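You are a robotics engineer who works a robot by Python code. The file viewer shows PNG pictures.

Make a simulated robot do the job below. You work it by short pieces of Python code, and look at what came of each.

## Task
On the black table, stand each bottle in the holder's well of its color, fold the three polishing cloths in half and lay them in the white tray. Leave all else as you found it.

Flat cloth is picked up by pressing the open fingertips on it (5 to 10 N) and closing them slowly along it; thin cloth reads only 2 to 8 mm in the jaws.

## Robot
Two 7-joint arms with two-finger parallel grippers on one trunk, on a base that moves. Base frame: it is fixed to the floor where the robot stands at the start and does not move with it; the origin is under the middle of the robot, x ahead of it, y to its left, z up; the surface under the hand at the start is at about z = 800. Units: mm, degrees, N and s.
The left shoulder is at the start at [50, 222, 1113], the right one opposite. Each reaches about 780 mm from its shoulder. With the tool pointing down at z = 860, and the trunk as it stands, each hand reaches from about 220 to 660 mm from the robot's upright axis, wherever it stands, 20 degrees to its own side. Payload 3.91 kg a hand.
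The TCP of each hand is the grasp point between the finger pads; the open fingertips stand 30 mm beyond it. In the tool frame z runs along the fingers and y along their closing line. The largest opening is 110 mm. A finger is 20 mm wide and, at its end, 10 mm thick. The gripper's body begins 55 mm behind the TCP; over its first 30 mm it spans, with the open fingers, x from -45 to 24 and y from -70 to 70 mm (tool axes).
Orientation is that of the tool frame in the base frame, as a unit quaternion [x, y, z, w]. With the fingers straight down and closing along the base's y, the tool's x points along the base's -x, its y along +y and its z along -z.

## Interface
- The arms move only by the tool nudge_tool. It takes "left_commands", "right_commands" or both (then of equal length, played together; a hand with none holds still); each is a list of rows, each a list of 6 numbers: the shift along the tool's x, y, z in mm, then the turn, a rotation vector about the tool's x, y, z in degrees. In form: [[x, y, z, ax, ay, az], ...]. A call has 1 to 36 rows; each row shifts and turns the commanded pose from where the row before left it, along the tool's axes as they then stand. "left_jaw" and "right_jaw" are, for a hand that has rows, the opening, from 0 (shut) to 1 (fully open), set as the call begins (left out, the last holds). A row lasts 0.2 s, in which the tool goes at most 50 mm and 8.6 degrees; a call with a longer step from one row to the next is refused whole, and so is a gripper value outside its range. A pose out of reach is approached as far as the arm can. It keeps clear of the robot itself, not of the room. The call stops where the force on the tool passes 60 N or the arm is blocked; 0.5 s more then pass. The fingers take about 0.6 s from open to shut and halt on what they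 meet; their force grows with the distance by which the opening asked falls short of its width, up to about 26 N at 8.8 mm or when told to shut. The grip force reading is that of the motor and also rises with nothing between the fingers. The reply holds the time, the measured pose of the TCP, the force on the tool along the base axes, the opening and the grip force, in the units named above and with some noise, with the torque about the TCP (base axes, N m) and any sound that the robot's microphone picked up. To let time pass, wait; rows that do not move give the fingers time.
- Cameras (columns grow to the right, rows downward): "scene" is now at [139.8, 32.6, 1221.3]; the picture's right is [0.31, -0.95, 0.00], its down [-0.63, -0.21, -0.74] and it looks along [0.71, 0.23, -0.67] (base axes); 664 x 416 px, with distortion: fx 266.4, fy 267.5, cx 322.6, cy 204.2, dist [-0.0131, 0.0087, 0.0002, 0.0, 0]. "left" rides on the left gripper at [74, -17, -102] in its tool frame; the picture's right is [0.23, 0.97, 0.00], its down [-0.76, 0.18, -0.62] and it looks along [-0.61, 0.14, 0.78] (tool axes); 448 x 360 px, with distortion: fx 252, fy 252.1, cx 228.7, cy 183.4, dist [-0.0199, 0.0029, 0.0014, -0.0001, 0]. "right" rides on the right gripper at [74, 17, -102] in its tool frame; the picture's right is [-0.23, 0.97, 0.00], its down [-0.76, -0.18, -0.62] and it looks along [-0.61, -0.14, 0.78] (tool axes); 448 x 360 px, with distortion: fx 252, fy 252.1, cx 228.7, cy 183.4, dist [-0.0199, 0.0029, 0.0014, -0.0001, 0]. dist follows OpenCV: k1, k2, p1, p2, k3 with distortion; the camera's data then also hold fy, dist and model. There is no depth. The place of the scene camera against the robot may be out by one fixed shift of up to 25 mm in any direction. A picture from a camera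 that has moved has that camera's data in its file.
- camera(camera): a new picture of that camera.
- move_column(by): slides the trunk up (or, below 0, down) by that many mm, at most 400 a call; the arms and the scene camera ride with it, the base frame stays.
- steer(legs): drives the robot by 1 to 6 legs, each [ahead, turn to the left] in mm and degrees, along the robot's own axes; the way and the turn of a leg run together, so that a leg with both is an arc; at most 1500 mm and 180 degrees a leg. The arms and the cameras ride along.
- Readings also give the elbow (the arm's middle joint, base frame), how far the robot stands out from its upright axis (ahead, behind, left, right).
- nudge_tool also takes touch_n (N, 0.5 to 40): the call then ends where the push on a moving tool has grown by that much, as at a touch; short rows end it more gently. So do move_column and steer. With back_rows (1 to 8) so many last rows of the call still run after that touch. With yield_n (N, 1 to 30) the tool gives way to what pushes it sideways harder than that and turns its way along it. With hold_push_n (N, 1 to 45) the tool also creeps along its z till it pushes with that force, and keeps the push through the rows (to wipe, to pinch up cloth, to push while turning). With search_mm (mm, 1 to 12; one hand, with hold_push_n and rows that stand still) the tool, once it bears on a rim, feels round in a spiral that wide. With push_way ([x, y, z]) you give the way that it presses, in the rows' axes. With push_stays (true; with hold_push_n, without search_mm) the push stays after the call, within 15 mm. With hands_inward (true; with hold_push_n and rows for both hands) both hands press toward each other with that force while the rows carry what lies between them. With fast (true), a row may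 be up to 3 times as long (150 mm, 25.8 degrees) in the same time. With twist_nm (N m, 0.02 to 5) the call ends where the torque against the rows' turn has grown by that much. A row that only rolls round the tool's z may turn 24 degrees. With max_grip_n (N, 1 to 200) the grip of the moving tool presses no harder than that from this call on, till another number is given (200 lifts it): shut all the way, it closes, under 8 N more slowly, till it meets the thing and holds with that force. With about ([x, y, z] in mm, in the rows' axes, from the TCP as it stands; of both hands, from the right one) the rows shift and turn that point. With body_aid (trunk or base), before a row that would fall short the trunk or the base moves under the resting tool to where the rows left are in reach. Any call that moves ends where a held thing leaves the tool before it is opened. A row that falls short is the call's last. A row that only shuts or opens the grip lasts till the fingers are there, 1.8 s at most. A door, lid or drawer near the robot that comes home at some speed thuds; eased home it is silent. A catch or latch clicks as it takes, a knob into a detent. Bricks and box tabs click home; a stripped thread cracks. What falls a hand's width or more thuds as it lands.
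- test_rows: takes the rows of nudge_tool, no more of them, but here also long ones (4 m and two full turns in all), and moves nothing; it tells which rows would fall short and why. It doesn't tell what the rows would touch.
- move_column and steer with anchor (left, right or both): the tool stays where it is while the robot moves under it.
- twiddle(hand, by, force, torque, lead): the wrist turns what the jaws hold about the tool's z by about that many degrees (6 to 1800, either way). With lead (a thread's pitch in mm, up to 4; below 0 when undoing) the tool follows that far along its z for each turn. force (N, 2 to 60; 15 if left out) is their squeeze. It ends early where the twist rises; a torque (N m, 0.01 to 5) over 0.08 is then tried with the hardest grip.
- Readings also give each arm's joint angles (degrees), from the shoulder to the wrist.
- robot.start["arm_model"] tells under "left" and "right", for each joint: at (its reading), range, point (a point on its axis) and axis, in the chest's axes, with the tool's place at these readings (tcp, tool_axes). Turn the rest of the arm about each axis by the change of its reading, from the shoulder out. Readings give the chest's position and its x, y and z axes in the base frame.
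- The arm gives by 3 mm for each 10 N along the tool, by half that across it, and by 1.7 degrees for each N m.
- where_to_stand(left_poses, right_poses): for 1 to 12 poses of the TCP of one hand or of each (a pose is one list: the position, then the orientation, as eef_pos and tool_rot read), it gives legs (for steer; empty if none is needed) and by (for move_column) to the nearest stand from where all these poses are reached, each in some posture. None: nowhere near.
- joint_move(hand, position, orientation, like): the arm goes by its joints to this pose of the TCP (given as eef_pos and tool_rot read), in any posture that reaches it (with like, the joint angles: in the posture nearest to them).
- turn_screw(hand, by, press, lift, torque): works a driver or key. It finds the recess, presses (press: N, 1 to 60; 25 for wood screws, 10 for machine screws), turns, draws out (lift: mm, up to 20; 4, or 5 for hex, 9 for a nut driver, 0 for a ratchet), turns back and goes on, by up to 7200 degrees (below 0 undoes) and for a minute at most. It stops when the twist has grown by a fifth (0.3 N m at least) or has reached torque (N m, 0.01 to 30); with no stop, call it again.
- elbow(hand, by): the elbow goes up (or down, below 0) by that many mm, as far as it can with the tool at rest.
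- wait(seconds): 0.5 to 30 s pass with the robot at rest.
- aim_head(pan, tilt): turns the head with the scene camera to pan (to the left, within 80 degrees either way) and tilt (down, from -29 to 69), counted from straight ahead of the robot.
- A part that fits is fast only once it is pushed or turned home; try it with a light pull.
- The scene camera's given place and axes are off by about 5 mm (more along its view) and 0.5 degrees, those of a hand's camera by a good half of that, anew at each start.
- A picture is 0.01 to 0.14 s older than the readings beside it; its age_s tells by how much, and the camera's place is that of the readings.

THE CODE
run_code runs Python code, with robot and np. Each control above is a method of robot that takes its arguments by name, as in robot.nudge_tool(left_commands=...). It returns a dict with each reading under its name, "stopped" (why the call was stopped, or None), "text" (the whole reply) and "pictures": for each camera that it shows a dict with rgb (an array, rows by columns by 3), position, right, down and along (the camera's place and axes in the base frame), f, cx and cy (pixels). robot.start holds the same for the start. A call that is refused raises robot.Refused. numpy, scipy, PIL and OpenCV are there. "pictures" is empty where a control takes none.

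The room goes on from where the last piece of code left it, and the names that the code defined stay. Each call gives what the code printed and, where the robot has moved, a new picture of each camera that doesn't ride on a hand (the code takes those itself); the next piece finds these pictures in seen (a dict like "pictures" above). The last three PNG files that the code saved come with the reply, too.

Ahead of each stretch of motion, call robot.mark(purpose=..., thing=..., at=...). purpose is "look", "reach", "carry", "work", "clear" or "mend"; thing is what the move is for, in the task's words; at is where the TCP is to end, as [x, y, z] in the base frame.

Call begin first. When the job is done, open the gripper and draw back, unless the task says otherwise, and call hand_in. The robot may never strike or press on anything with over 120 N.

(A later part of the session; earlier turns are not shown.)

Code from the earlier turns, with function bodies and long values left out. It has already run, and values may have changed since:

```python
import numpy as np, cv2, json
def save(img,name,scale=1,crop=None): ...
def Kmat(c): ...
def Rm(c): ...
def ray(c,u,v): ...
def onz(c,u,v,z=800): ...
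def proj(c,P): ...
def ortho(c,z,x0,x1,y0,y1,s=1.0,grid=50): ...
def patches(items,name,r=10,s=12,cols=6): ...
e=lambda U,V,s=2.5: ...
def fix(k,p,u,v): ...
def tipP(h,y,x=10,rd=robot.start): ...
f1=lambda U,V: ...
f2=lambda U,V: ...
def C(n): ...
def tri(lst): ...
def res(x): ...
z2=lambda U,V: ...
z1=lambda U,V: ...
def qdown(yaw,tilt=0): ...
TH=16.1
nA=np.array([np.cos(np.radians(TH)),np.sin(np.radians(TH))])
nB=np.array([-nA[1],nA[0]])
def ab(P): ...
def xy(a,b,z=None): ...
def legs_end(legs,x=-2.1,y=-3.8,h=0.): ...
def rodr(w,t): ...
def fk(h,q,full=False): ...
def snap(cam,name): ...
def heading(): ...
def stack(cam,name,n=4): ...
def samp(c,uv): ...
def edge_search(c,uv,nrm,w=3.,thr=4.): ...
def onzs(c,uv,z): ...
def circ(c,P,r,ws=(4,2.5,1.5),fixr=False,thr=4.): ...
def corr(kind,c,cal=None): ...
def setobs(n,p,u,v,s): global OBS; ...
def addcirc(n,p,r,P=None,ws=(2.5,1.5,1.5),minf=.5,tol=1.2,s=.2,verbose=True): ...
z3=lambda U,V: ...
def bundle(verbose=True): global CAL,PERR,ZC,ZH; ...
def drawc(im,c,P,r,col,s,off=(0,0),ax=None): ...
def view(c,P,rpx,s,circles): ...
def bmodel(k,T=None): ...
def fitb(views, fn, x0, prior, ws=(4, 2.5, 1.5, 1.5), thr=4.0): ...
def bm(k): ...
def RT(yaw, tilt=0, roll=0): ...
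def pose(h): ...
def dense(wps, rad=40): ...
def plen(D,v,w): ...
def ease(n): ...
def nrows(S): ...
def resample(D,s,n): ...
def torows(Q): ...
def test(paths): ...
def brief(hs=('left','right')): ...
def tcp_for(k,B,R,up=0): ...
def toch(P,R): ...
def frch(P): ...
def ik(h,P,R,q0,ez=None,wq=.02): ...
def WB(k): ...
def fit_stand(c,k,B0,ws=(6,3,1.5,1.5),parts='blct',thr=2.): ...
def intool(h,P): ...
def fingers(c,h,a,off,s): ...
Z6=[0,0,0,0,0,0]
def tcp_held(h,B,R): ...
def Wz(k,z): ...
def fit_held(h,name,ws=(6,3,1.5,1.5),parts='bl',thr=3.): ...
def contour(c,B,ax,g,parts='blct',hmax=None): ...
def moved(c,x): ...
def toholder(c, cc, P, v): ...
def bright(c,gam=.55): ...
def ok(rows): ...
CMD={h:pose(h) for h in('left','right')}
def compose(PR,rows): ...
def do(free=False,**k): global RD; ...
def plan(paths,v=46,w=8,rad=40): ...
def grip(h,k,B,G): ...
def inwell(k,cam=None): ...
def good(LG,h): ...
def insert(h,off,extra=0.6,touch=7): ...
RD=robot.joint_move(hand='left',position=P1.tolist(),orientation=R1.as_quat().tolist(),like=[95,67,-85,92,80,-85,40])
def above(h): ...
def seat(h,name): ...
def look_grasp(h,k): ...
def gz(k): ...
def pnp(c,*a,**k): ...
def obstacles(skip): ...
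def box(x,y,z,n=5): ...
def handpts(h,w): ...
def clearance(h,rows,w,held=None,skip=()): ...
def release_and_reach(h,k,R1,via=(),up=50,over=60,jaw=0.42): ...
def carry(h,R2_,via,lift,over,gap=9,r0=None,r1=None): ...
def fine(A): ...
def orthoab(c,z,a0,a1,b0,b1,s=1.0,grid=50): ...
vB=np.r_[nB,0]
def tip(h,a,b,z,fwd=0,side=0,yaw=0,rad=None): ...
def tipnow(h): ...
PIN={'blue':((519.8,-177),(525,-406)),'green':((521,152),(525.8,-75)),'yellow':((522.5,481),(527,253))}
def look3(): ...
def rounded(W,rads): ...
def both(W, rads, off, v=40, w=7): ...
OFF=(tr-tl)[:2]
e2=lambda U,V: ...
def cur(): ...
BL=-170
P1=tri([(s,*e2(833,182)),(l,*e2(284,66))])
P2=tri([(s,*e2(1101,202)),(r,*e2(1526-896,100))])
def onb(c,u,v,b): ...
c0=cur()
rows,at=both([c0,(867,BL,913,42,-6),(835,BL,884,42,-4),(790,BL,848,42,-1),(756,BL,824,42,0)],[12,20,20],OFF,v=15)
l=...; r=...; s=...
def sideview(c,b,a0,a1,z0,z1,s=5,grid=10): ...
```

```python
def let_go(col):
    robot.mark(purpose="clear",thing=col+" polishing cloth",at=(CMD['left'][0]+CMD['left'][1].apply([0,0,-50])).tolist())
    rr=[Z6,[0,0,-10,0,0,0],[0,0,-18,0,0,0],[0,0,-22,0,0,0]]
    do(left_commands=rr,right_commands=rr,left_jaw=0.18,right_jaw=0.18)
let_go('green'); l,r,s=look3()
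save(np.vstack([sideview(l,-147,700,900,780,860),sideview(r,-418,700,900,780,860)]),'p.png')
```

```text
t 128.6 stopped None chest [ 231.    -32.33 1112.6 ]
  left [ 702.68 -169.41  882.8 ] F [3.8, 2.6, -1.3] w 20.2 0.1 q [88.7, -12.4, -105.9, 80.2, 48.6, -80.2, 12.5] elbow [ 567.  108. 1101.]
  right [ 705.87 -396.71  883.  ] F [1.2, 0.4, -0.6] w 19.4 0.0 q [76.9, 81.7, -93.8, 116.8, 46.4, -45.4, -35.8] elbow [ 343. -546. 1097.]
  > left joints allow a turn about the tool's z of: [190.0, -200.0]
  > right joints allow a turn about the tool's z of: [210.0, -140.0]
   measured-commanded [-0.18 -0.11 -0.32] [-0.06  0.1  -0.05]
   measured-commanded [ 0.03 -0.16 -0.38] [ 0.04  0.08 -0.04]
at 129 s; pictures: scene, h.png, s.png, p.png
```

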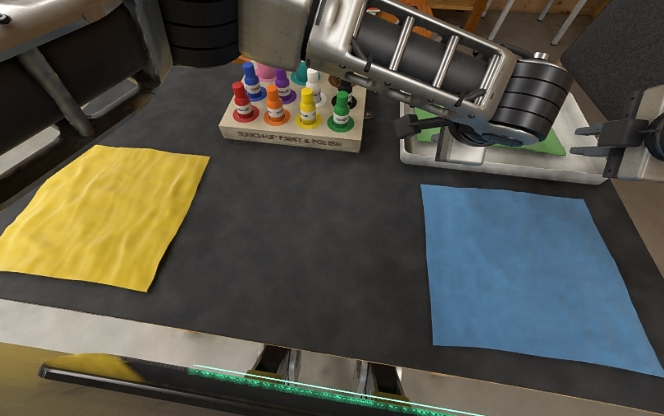

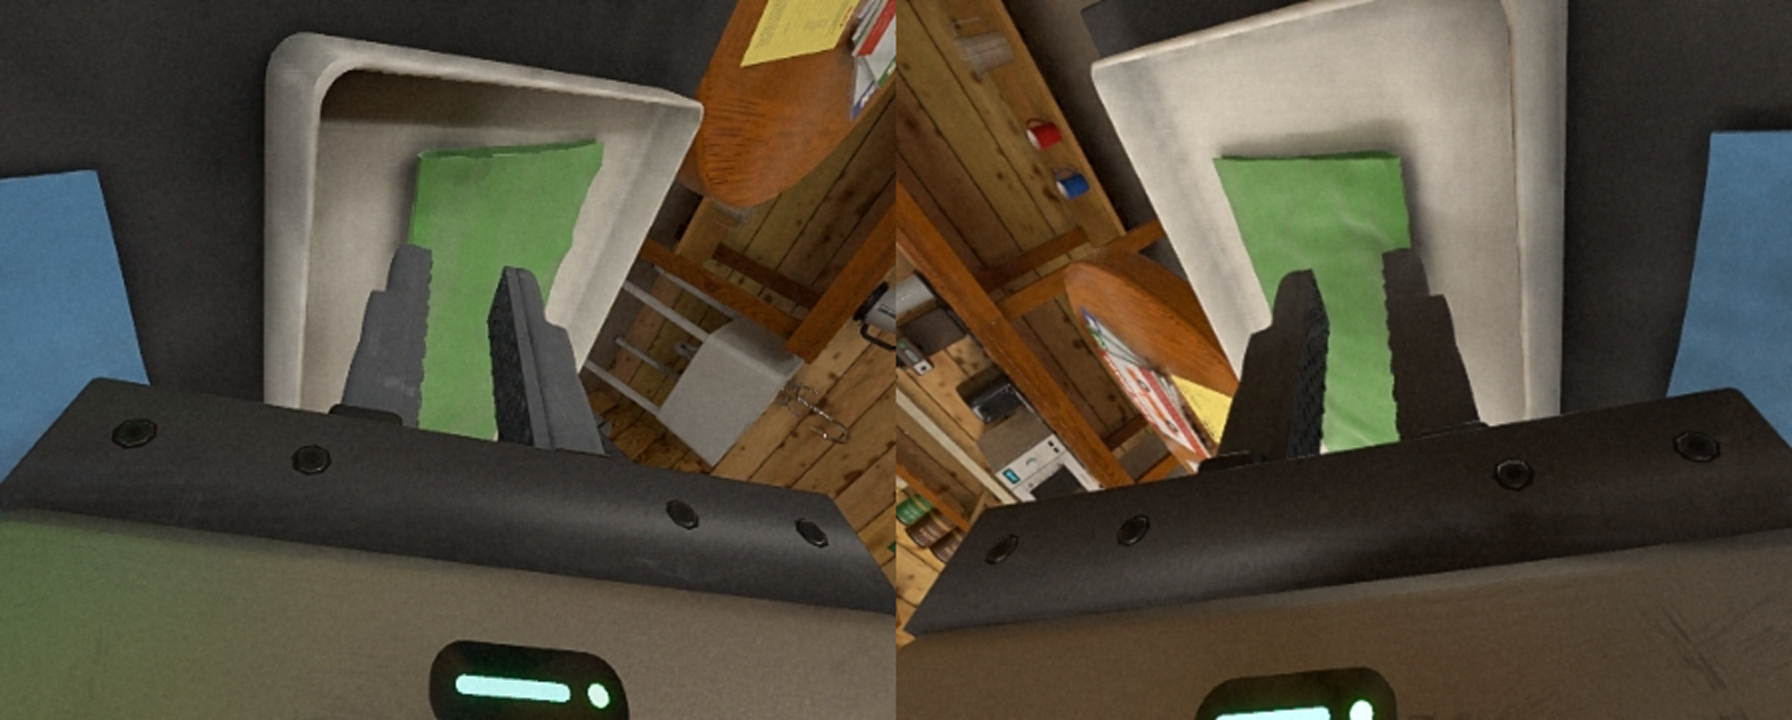

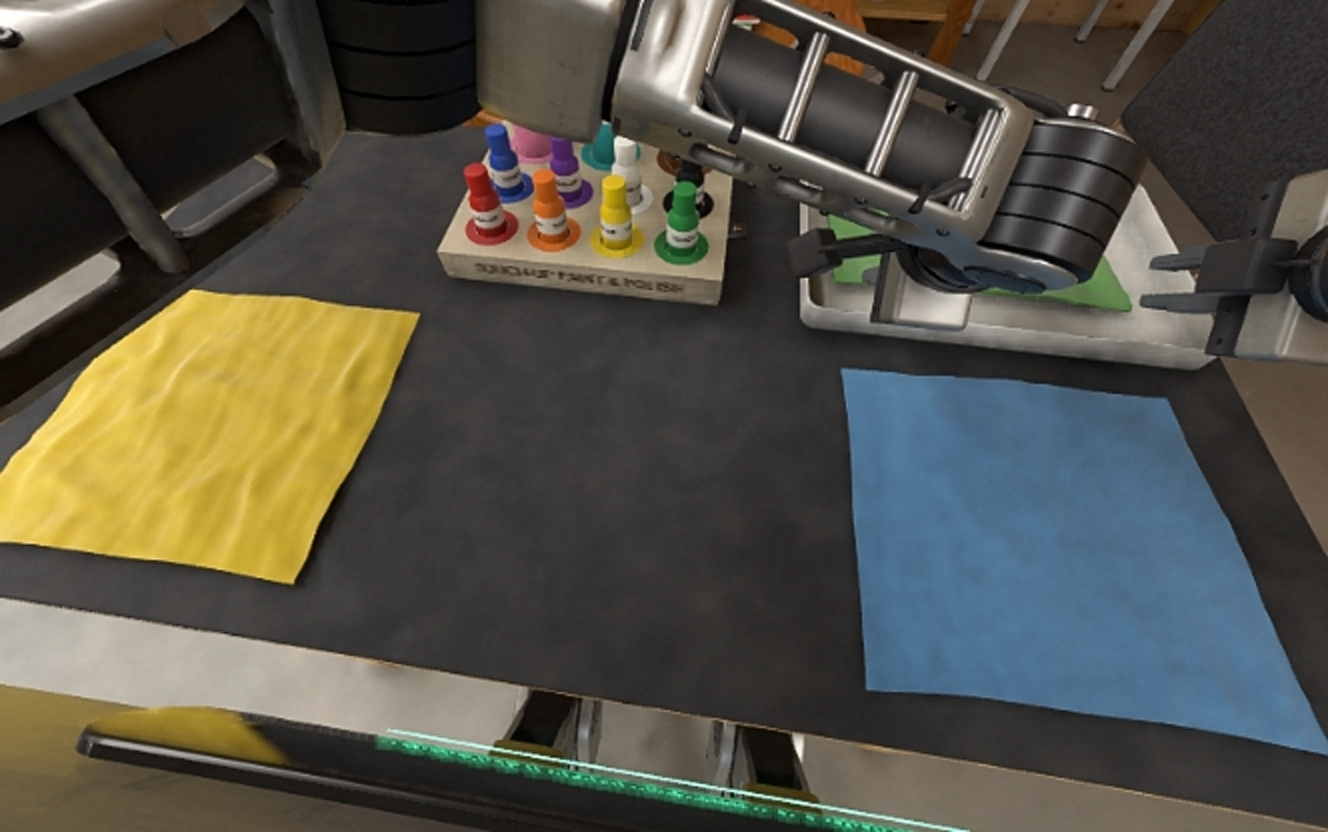

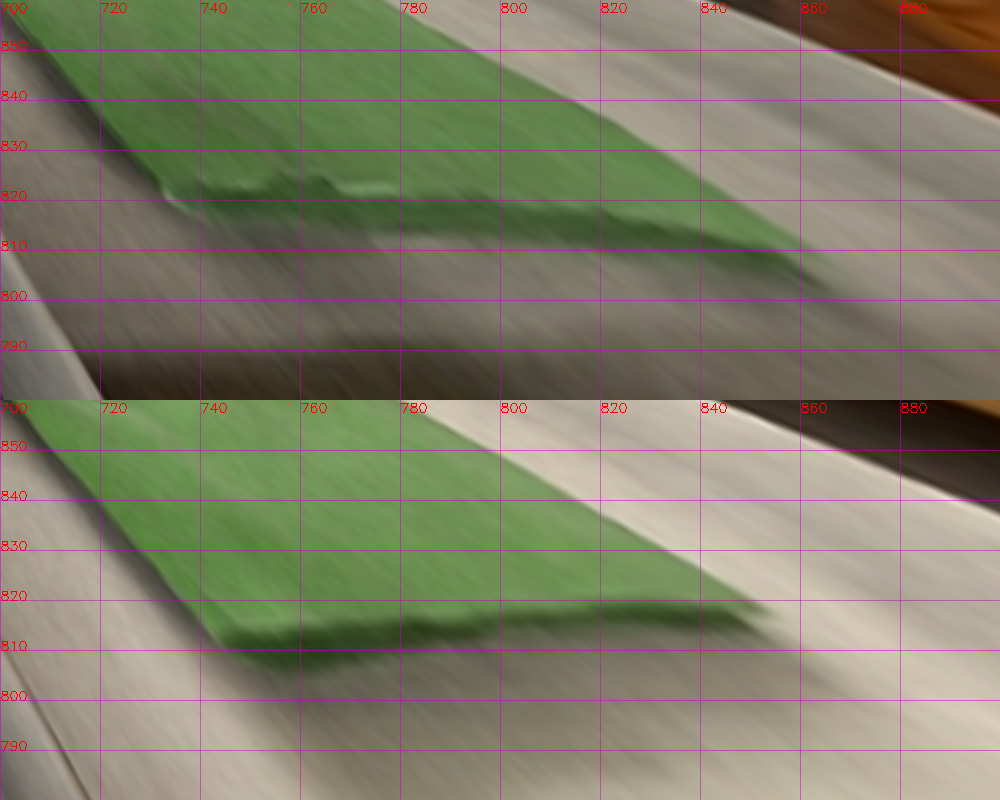

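```python
def press_pinch(col):
    robot.mark(purpose="reach",thing=col+" polishing cloth",at=(pose('left')[0]-[0,0,6]).tolist())
    do(left_commands=[Z6]*5,right_commands=[Z6]*5,hold_push_n=7); print(tipnow('left'),tipnow('right'))
    if max(tipnow('left')[2],tipnow('right')[2])>803.5: print('not down'); return False
    robot.mark(purpose="work",thing=col+" polishing cloth",at=pose('left')[0].tolist())
    do(left_commands=[Z6]*7,right_commands=[Z6]*7,hold_push_n=7,left_jaw=0.,right_jaw=0.,max_grip_n=24); return True
(al,bl),(ar,br)=PIN['blue']
paths={'left':[tip('left',660,-172,900,30,rad=50),tip('left',al+5,bl,865,2,rad=40),tip('left',al,bl,807.5)],
       'right':[tip('right',663,-400,900,30,rad=50),tip('right',ar+5,br,865,2,rad=40),tip('right',ar,br,807.5)]}
rows=plan(paths)
if ok(rows):
    robot.mark(purpose="reach",thing="blue polishing cloth",at=paths['left'][-1][0].tolist()); do(free=True,**rows,left_jaw=0.42,right_jaw=0.42)
    tl,tr=tipnow('left'),tipnow('right'); print(tl,tr)
    if not RD['stopped'] and np.abs(tl[:2]-[al,bl]).max()<3 and np.abs(tr[:2]-[ar,br]).max()<3: press_pinch('blue')
    l,r,s=look3()
```

```text
8 rows: every row is in reach
t 130.8 stopped None chest [ 231.02  -32.23 1113.4 ]
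  left [ 519.43 -177.2   837.  ] F [0.6, -0.4, 1.1] w 46.4 0.0 q [76.5, -12.1, -95.3, 88.8, 77.0, -87.2, 11.7] elbow [ 559.  109. 1045.]
  right [ 524.76 -407.19  837.1 ] F [0.9, -0.7, 0.9] w 46.4 0.2 q [74.3, 92.4, -93.7, 126.4, 78.8, -73.8, -54.5] elbow [ 289. -553. 1110.]
  > left joints allow a turn about the tool's z of: [180.0, -170.0]
  > right joints allow a turn about the tool's z of: [220.0, -110.0]
   measured-commanded [-0.37 -0.2  -0.5 ] [ 0.18 -0.14 -0.16]
   measured-commanded [-0.24 -1.19 -0.4 ] [ 0.11 -0.23 -0.16]
[ 519.34 -177.27  807.  ] [ 524.82 -407.07  807.1 ]
t 132.0 stopped None chest [ 230.43  -31.75 1113.7 ]
  left [ 519.74 -176.87  831.7 ] F [0.7, -0.4, 6.7] w 46.4 0.1 q [76.0, -12.1, -95.9, 88.4, 76.4, -86.6, 11.6] elbow [ 558.  109. 1042.]
  right [ 524.94 -406.93  831.5 ] F [1.1, -0.6, 9.2] w 46.4 0.1 q [73.4, 91.9, -94.2, 125.9, 77.9, -72.8, -54.2] elbow [ 291. -552. 1109.]
  > left joints allow a turn about the tool's z of: [180.0, -180.0]
  > right joints allow a turn about the tool's z of: [220.0, -110.0]
[ 519.71 -177.04  801.7 ] [ 525.02 -406.95  801.5 ]
t 138.4 stopped None chest [ 230.65  -31.71 1113.4 ]
  left [ 520.48 -177.19  831.7 ] F [1.2, -0.4, 7.0] w 2.5 9.2 q [76.0, -12.3, -95.8, 88.0, 76.6, -86.9, 11.3] elbow [ 558.  109. 1042.]
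  right [ 525.39 -406.44  831.6 ] F [3.0, 0.9, 7.0] w 2.9 7.1 q [73.2, 91.8, -93.9, 125.9, 77.9, -73.0, -53.8] elbow [ 292. -553. 1109.]
  > left joints allow a turn about the tool's z of: [180.0, -180.0]
  > right joints allow a turn about the tool's z of: [220.0, -110.0]
at 138 s; pictures: scene, h.png, s.png
```

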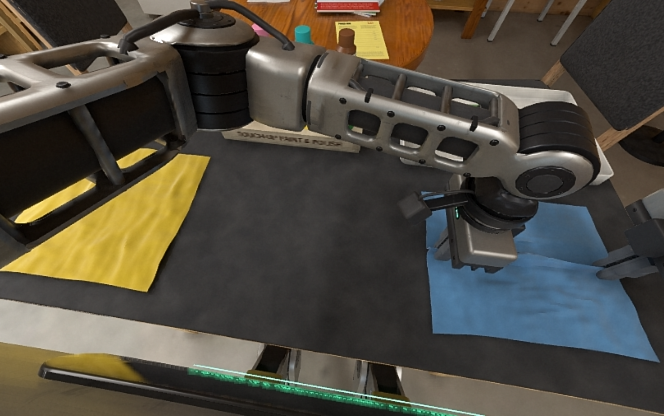

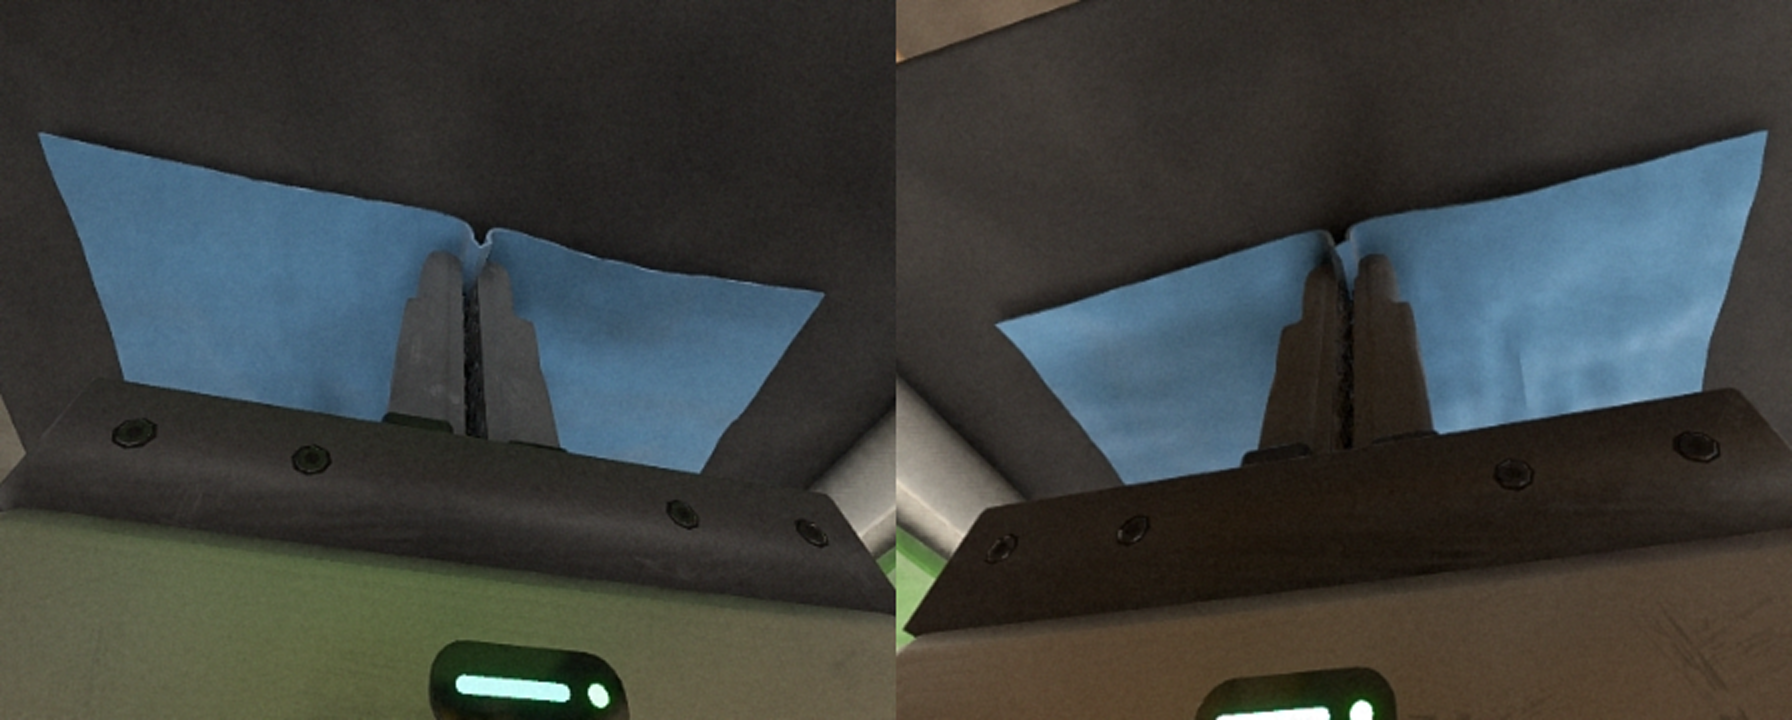

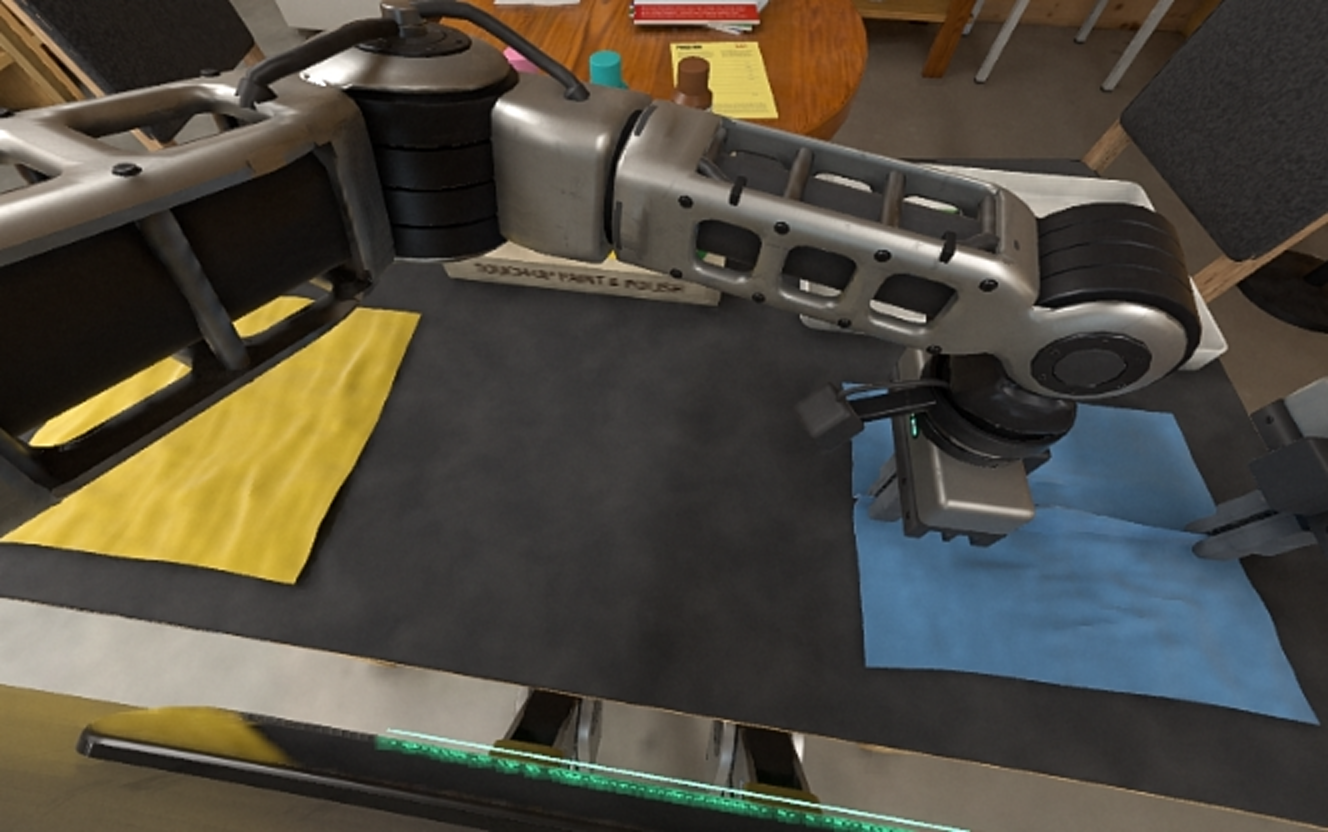

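```python
tl,tr=tipnow('left'),tipnow('right'); OFF=(tr-tl)[:2]; print(OFF)
for h in CMD: CMD[h]=(CMD[h][0]-[0,0,2],CMD[h][1])
c0=cur()
rows,at=both([c0,(c0[0],c0[1],930,0,0),(610,BL,975,12,0),(838,BL,975,40,-5),(858,BL,946,42,-6)],[25,60,25],OFF,v=33)
if ok(rows):
    robot.mark(purpose="carry",thing="blue polishing cloth",at=at); do(free=True,**rows); print(tipnow('left'),tipnow('right')); l,r,s=look3()
    save(np.hstack([sideview(l,-148,740,920,780,980,4),sideview(r,-421,740,920,780,980,4)]),'p.png')
```

```text
[   5.09 -229.28]
16 rows: every row is in reach
t 142.1 stopped None chest [ 230.9  -32.3 1114.1]
  left [ 837.19 -167.85  967.2 ] F [1.6, 2.0, -2.2] w 2.5 8.2 q [91.1, -13.5, -93.8, 50.5, 56.1, -65.1, -19.5] elbow [ 566.  102. 1118.]
  right [ 842.99 -398.71  966.5 ] F [0.0, -0.6, -0.6] w 2.9 6.5 q [81.2, 59.8, -78.6, 85.1, 65.6, -55.9, -59.6] elbow [ 447. -502. 1093.]
  > left joints allow a turn about the tool's z of: [150.0, -210.0]
  > right joints allow a turn about the tool's z of: [240.0, -110.0]
   measured-commanded [-0.85 -0.98 -0.97] [ 0.   -0.03  0.2 ]
   measured-commanded [-0.02  0.57 -1.79] [-0.14 -0.07  0.11]
[ 857.15 -171.    945.03] [ 863.01 -398.68  944.16]
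at 143 s; pictures: scene, h.png, s.png, p.png
```

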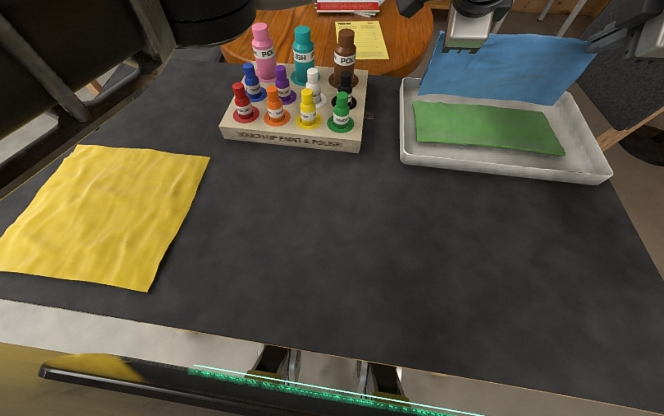

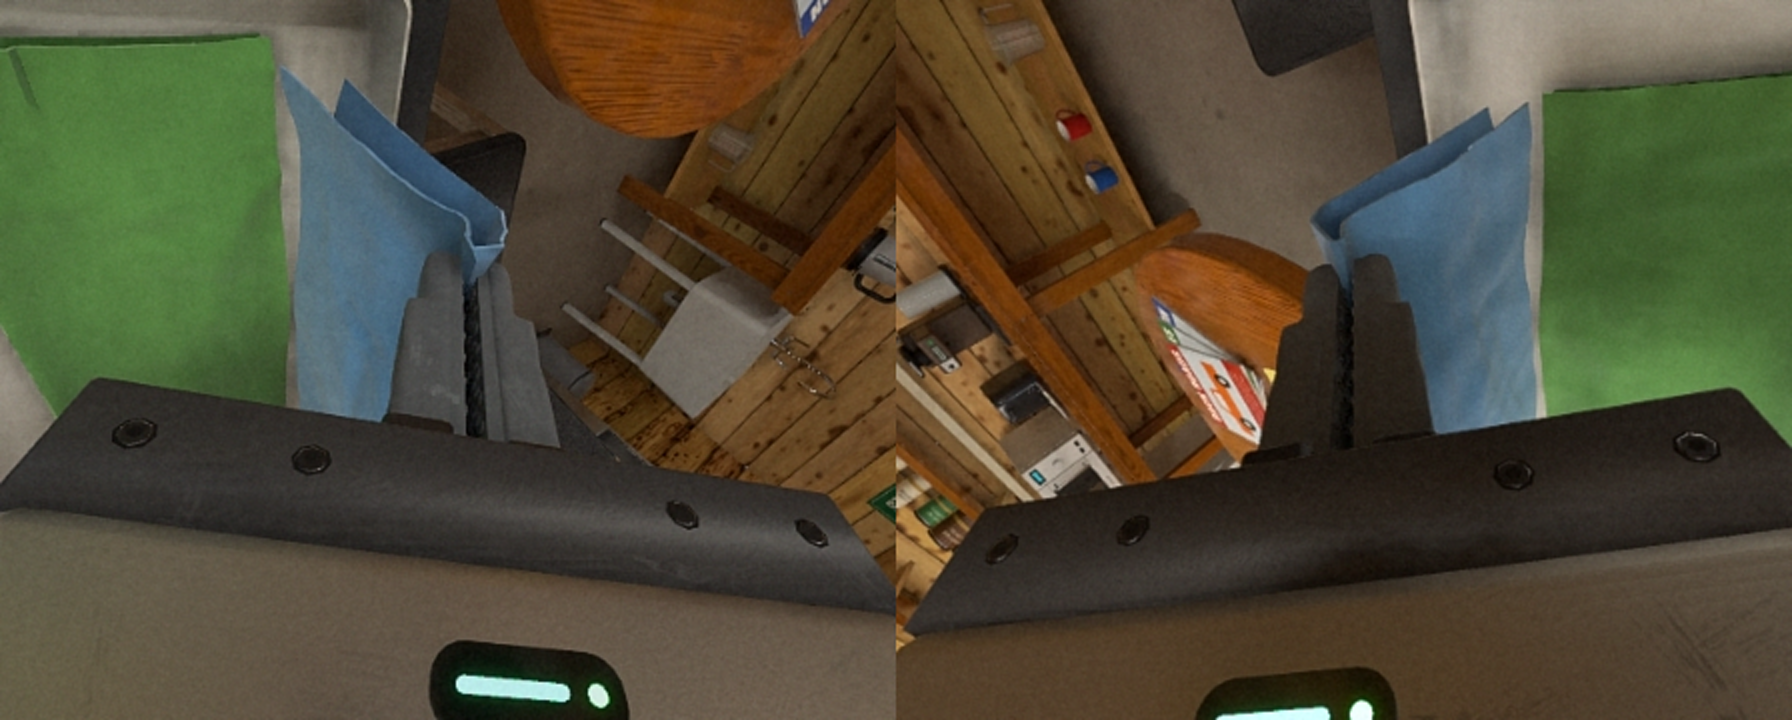

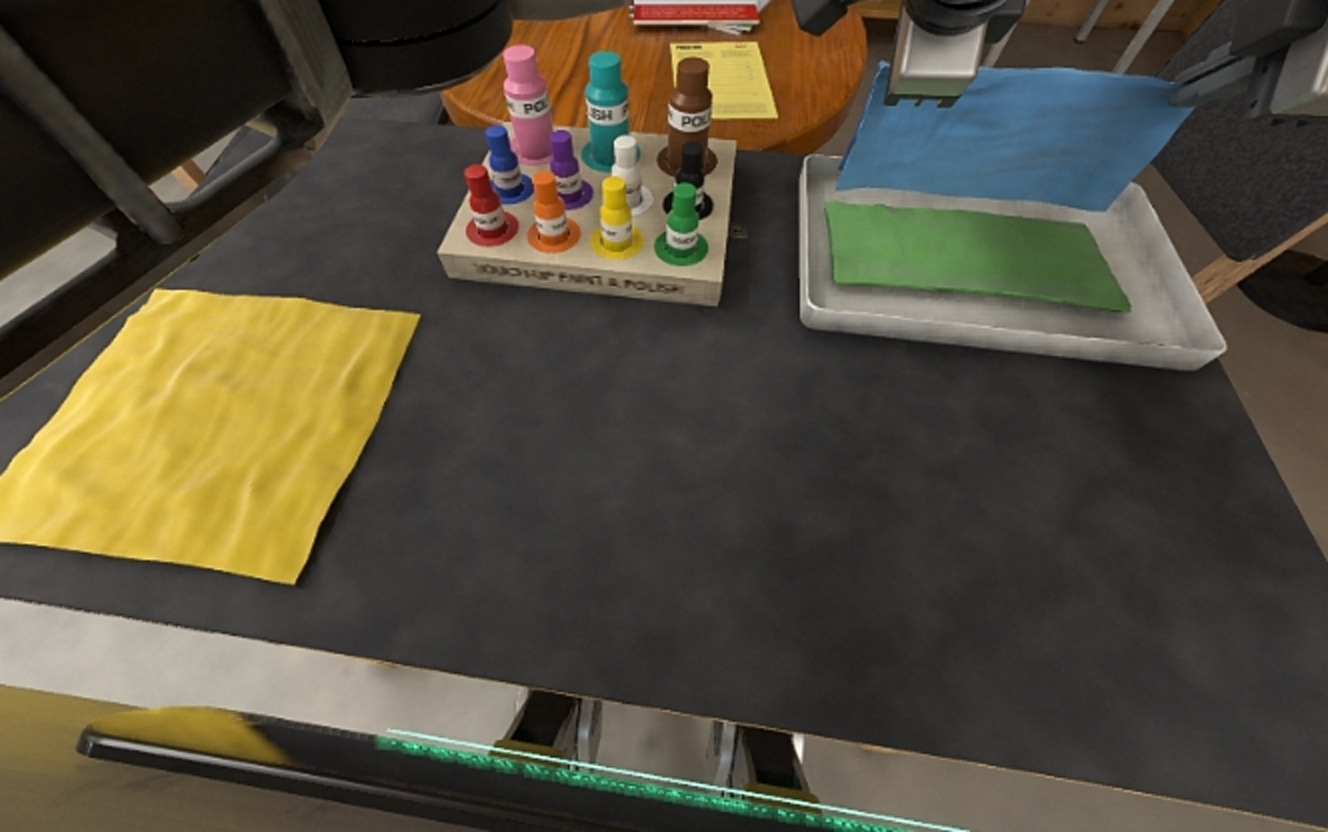

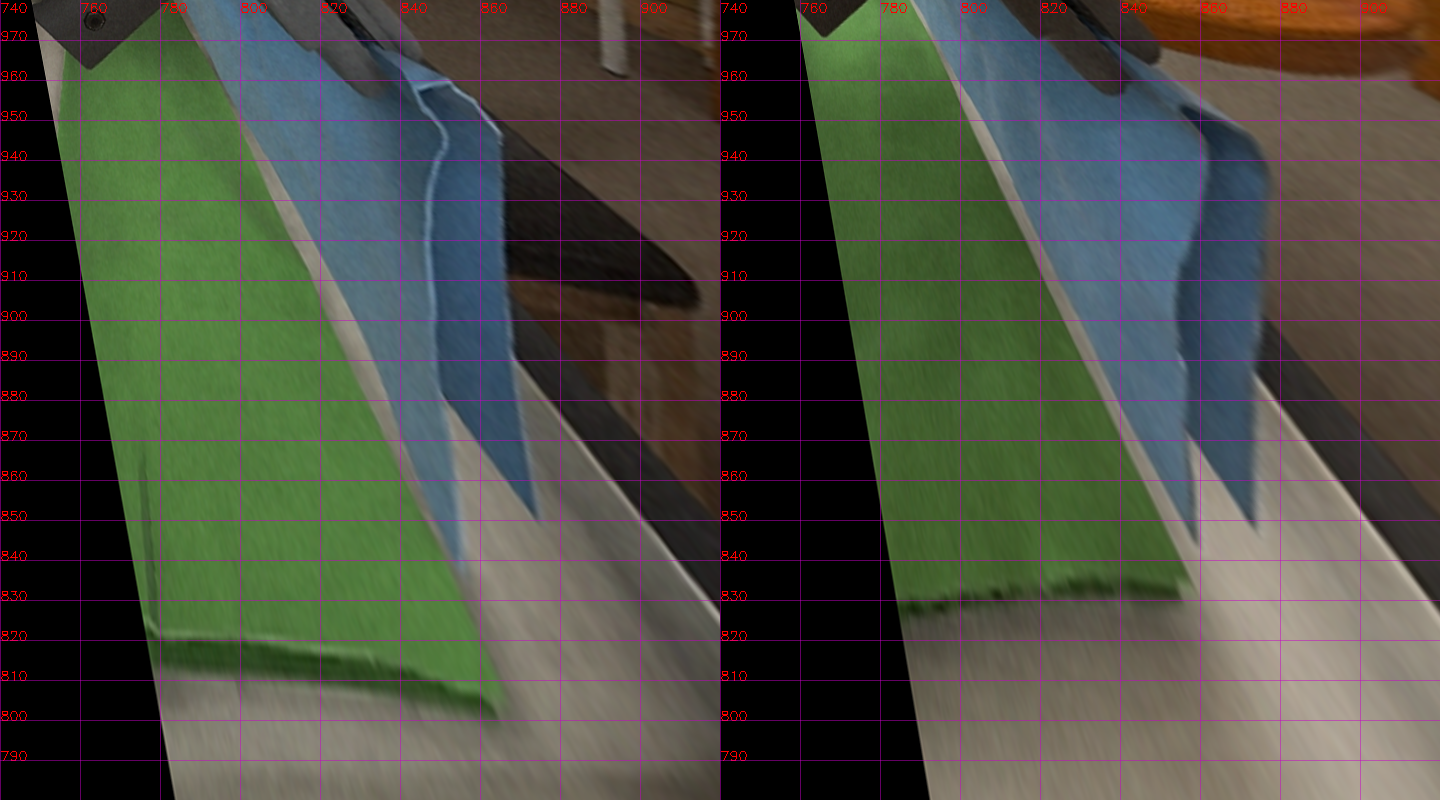

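```python
save(orthoab(s,813,670,930,-480,-100,3),'o.png')
c0=cur()
rows,at=both([c0,(854,BL,922,42,-5),(823,BL,893,42,-3),(779,BL,857,42,-1),(747,BL,832,42,0)],[12,20,20],OFF,v=15)
if ok(rows):
    robot.mark(purpose="carry",thing="blue polishing cloth",at=at); do(free=True,**rows); print(tipnow('left'),tipnow('right'))
    l=snap('left','Lc'); r=snap('right','Rc'); save(np.hstack([l['rgb'],r['rgb']]),'h.png',2)
    save(np.vstack([sideview(l,-148,700,900,780,860),sideview(r,-420,700,900,780,860)]),'p.png')
```

```text
13 rows: every row is in reach
t 146.2 stopped None chest [ 231.02  -32.23 1114.9 ]
  left [ 726.85 -170.76  854.  ] F [3.2, 2.6, -0.6] w 2.5 8.5 q [83.0, -13.0, -106.0, 72.4, 44.3, -76.0, 8.3] elbow [ 563.  105. 1074.]
  right [ 731.69 -398.85  853.8 ] F [-0.4, 0.6, 0.3] w 2.9 6.7 q [63.4, 75.9, -82.7, 108.7, 44.5, -43.0, -37.5] elbow [ 365. -538. 1076.]
  > left joints allow a turn about the tool's z of: [190.0, -200.0]
  > right joints allow a turn about the tool's z of: [220.0, -140.0]
   measured-commanded [-0.07 -0.77 -0.3 ] [ 0.11 -0.11 -0.13]
   measured-commanded [-0.32  0.43 -0.49] [-0.14 -0.07  0.11]
[ 746.88 -170.82  831.67] [ 751.71 -398.82  831.46]
at 146 s; pictures: scene, o.png, h.png, p.png
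```

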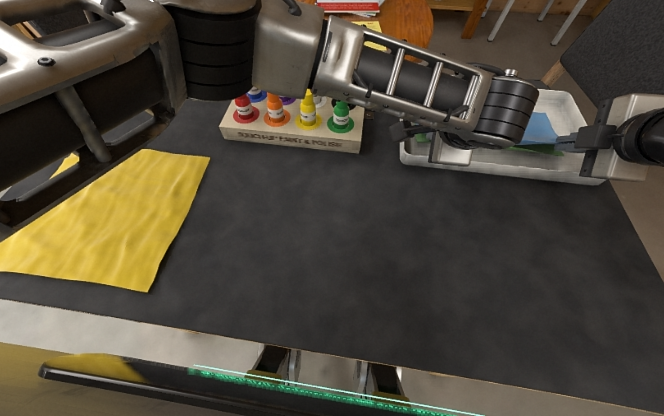

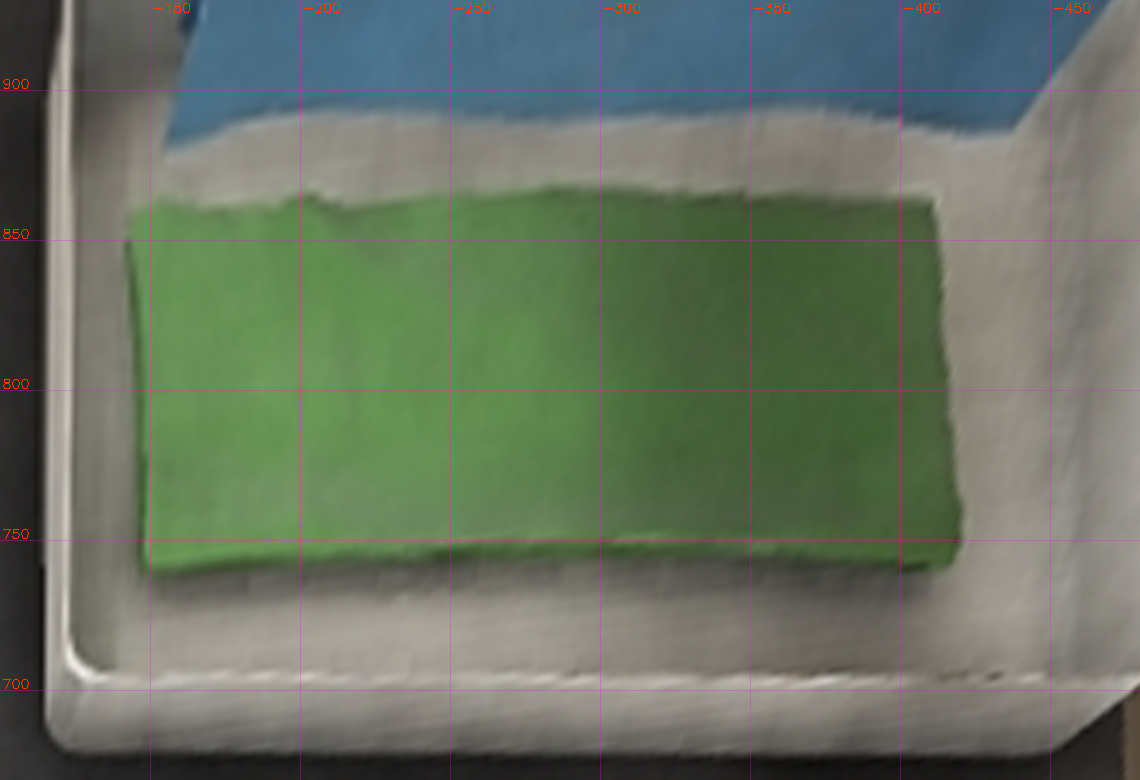

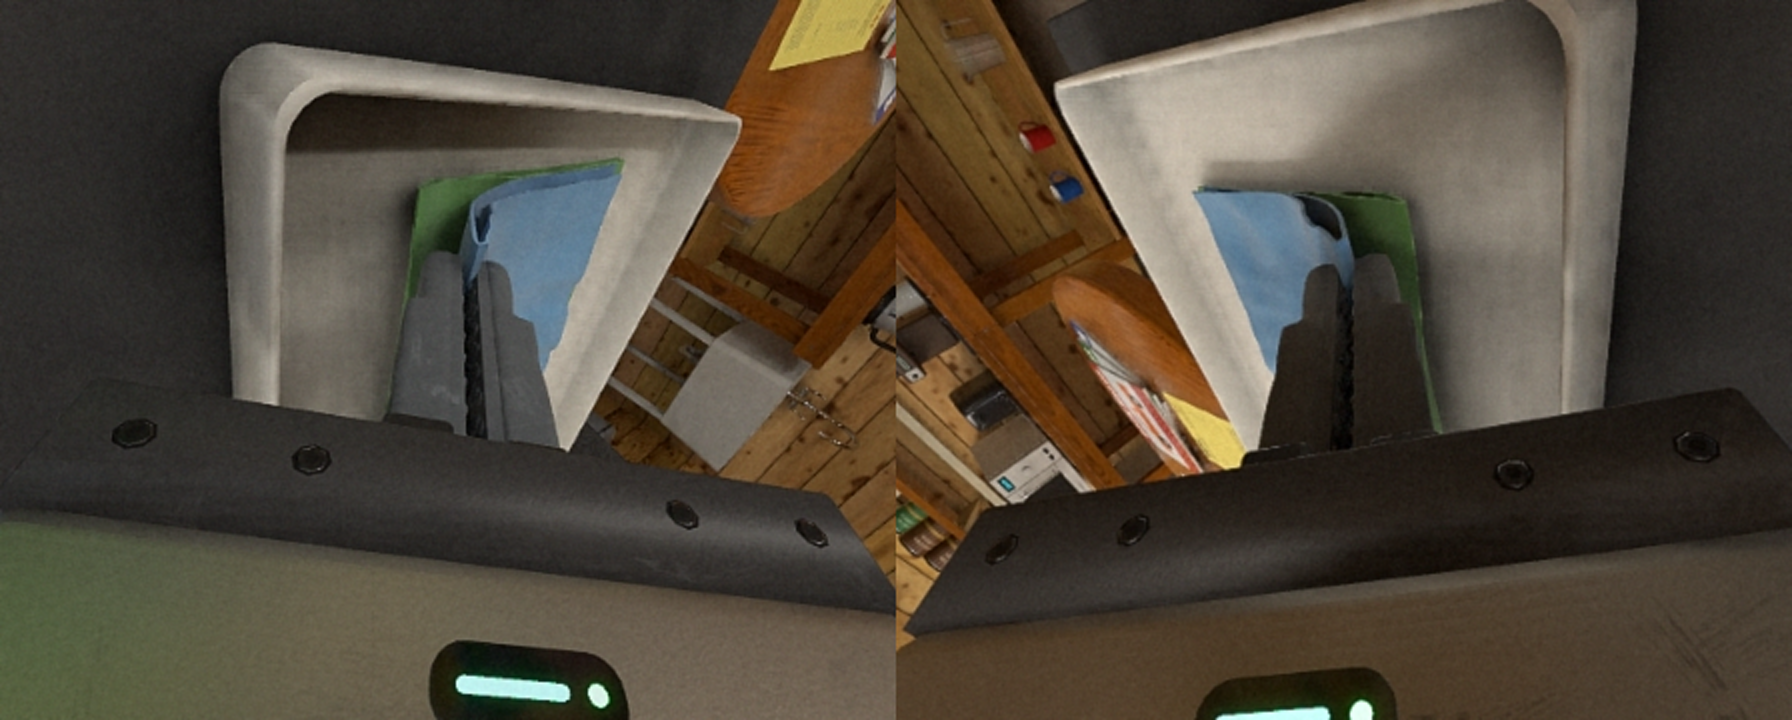

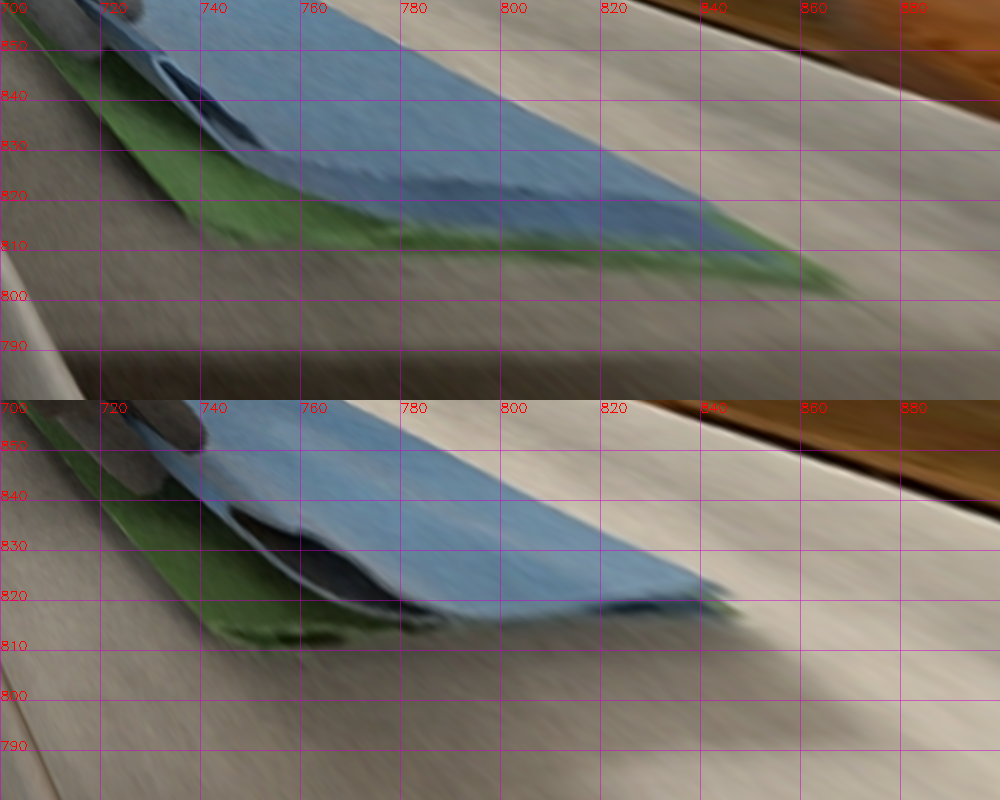

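```python
let_go('blue')
paths={'left':[tip('left',655,-150,910,28,rad=60),tip('left',590,75,925)],'right':[tip('right',660,-378,910,28,rad=60),tip('right',594,-153,925)]}
rows=plan(paths)
if ok(rows) and clearance('left',rows['left_commands'],46)>20:
    robot.mark(purpose="reach",thing="yellow polishing cloth",at=paths['left'][-1][0].tolist()); do(free=True,**rows,left_jaw=0.42,right_jaw=0.42)
    s=snap('scene','Sc'); save(s['rgb'],'s.png',2)
```

```text
t 147.7 stopped None chest [ 231.31  -32.31 1114.8 ]
  left [ 693.52 -170.51  891.7 ] F [4.0, 1.4, -0.8] w 19.4 0.1 q [86.8, -11.5, -102.4, 82.4, 46.3, -83.7, 11.4] elbow [ 567.  112. 1094.]
  right [ 698.05 -399.65  891.  ] F [1.5, -0.9, 0.1] w 19.8 0.1 q [65.3, 83.7, -80.6, 118.3, 48.4, -46.3, -39.1] elbow [ 331. -548. 1096.]
  > left joints allow a turn about the tool's z of: [190.0, -200.0]
  > right joints allow a turn about the tool's z of: [210.0, -130.0]
   measured-commanded [ 0.05 -0.18  0.36] [ 0.05 -0.05 -0.06]
   measured-commanded [-0.39 -0.56 -0.25] [-0.05 -0.39 -0.42]
8 rows: every row is in reach
clearance {}
t 149.8 stopped None chest [ 230.9  -32.3 1115.6]
  left [589.77  74.78 954.6 ] F [1.4, -0.4, 0.7] w 46.4 0.0 q [87.4, 37.3, -81.2, 119.4, 91.4, -97.2, -8.0] elbow [ 529.  355. 1107.]
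  right [ 592.56 -153.55  954.8 ] F [2.3, -1.3, 1.4] w 46.8 0.1 q [83.2, 39.4, -76.4, 119.7, 89.9, -100.9, -10.4] elbow [ 523. -428. 1091.]
  > left joints allow a turn about the tool's z of: [160.0, -180.0]
  > right joints allow a turn about the tool's z of: [180.0, -160.0]
   measured-commanded [-0.23 -0.22 -0.39] [-0.41  0.02 -0.  ]
   measured-commanded [-1.44 -0.55 -0.2 ] [-0.02  0.16 -0.16]
at 150 s; pictures: scene, s.png
```

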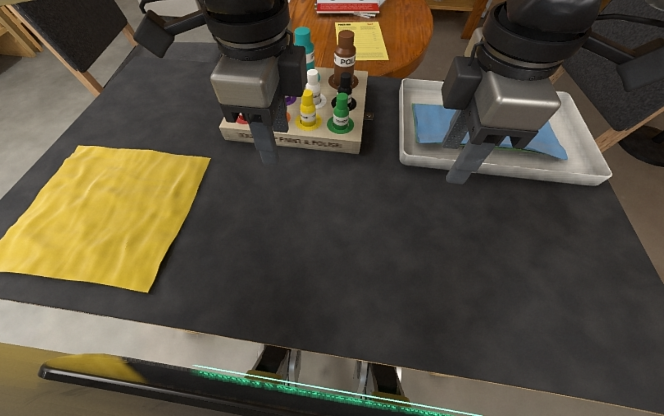

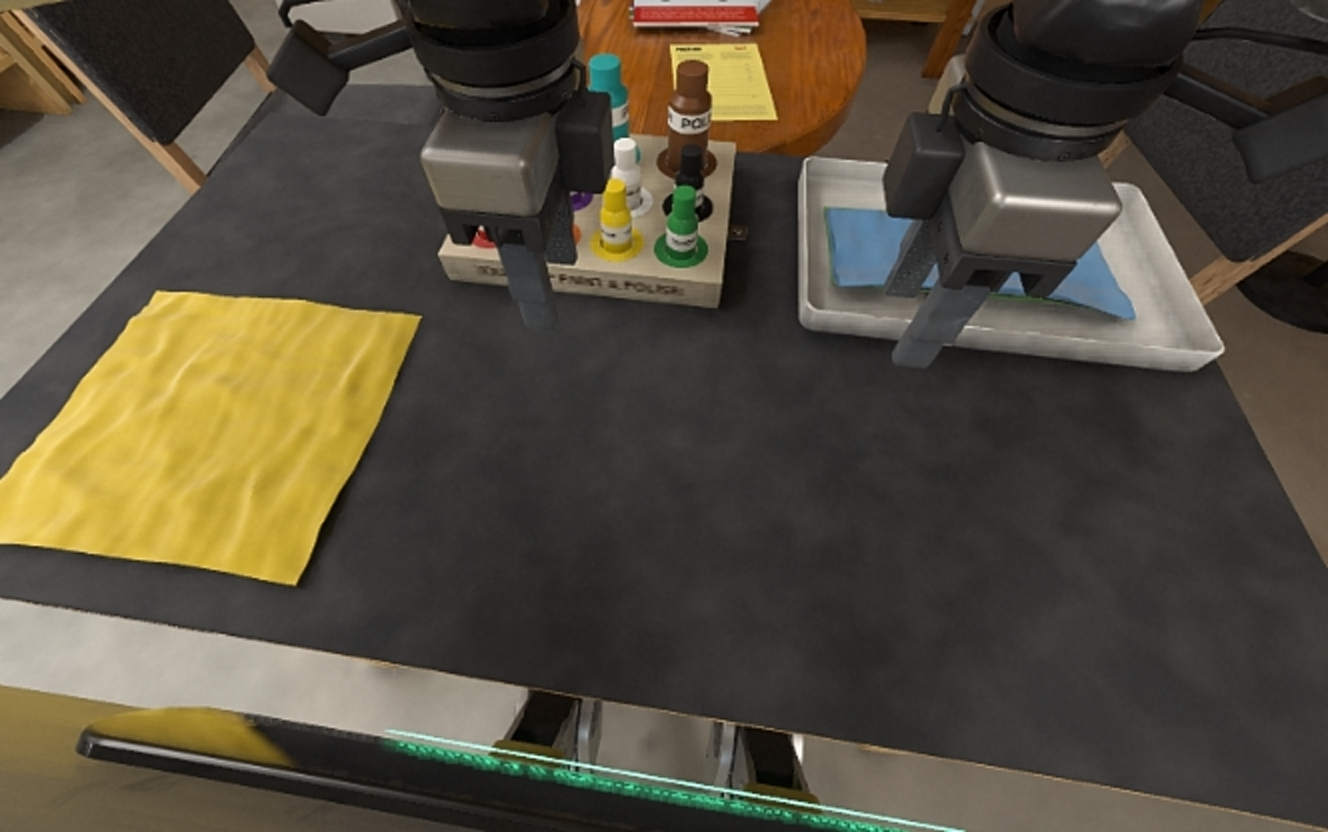

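```python
(al,bl),(ar,br)=PIN['yellow']
def emu(a,b,hd=25,base=(182.5,-43)):
    d=np.array([a,b])-base; t=np.radians(hd); return np.array([231,-32.2])+[d[0]*np.cos(t)+d[1]*np.sin(t),-d[0]*np.sin(t)+d[1]*np.cos(t)]
t=test({'left':[tip('left',*emu(al,bl),z,yaw=-25) for z in(900,801,950)],'right':[tip('right',*emu(ar,br),z,yaw=-25) for z in(900,801,950)]}); print(t)
if 'every row' in t:
    robot.mark(purpose="reach",thing="yellow polishing cloth",at=xy(463,206,955).tolist())
    RD=robot.steer(legs=[[-52,25]]); brief(); print(heading()-TH); CMD={h:pose(h) for h in CMD}
    s=stack('scene','S6',3); S6,x,q=pnp(s,(4,2,1.5),sig=(2,2,1,.1,.1,.1)); print(x,q); save(s['rgb'],'s.png',2); save(orthoab(S6,804,350,720,150,560,2.5),'o.png')
```

```text
every row is in reach
t 151.7 stopped None chest [ 181.05  -43.1  1115.4 ]
  left [463.26 203.72 954.9 ] F [-0.3, -1.1, 0.7] w 46.4 0.0 q [87.3, 37.2, -81.0, 119.0, 91.8, -97.4, -8.3] elbow [ 292.  433. 1107.]
  right [560.63  -3.09 954.8 ] F [1.8, 0.3, -1.3] w 46.8 0.0 q [83.2, 39.4, -76.3, 119.7, 89.9, -100.9, -10.5] elbow [ 611. -281. 1091.]
24.654177491958478
[ 0.04  2.51 -0.09 -0.12  0.03 -0.01 -0.24] (317, 417, 0.17610532850359026)
at 152 s; pictures: scene, s.png, o.png
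```

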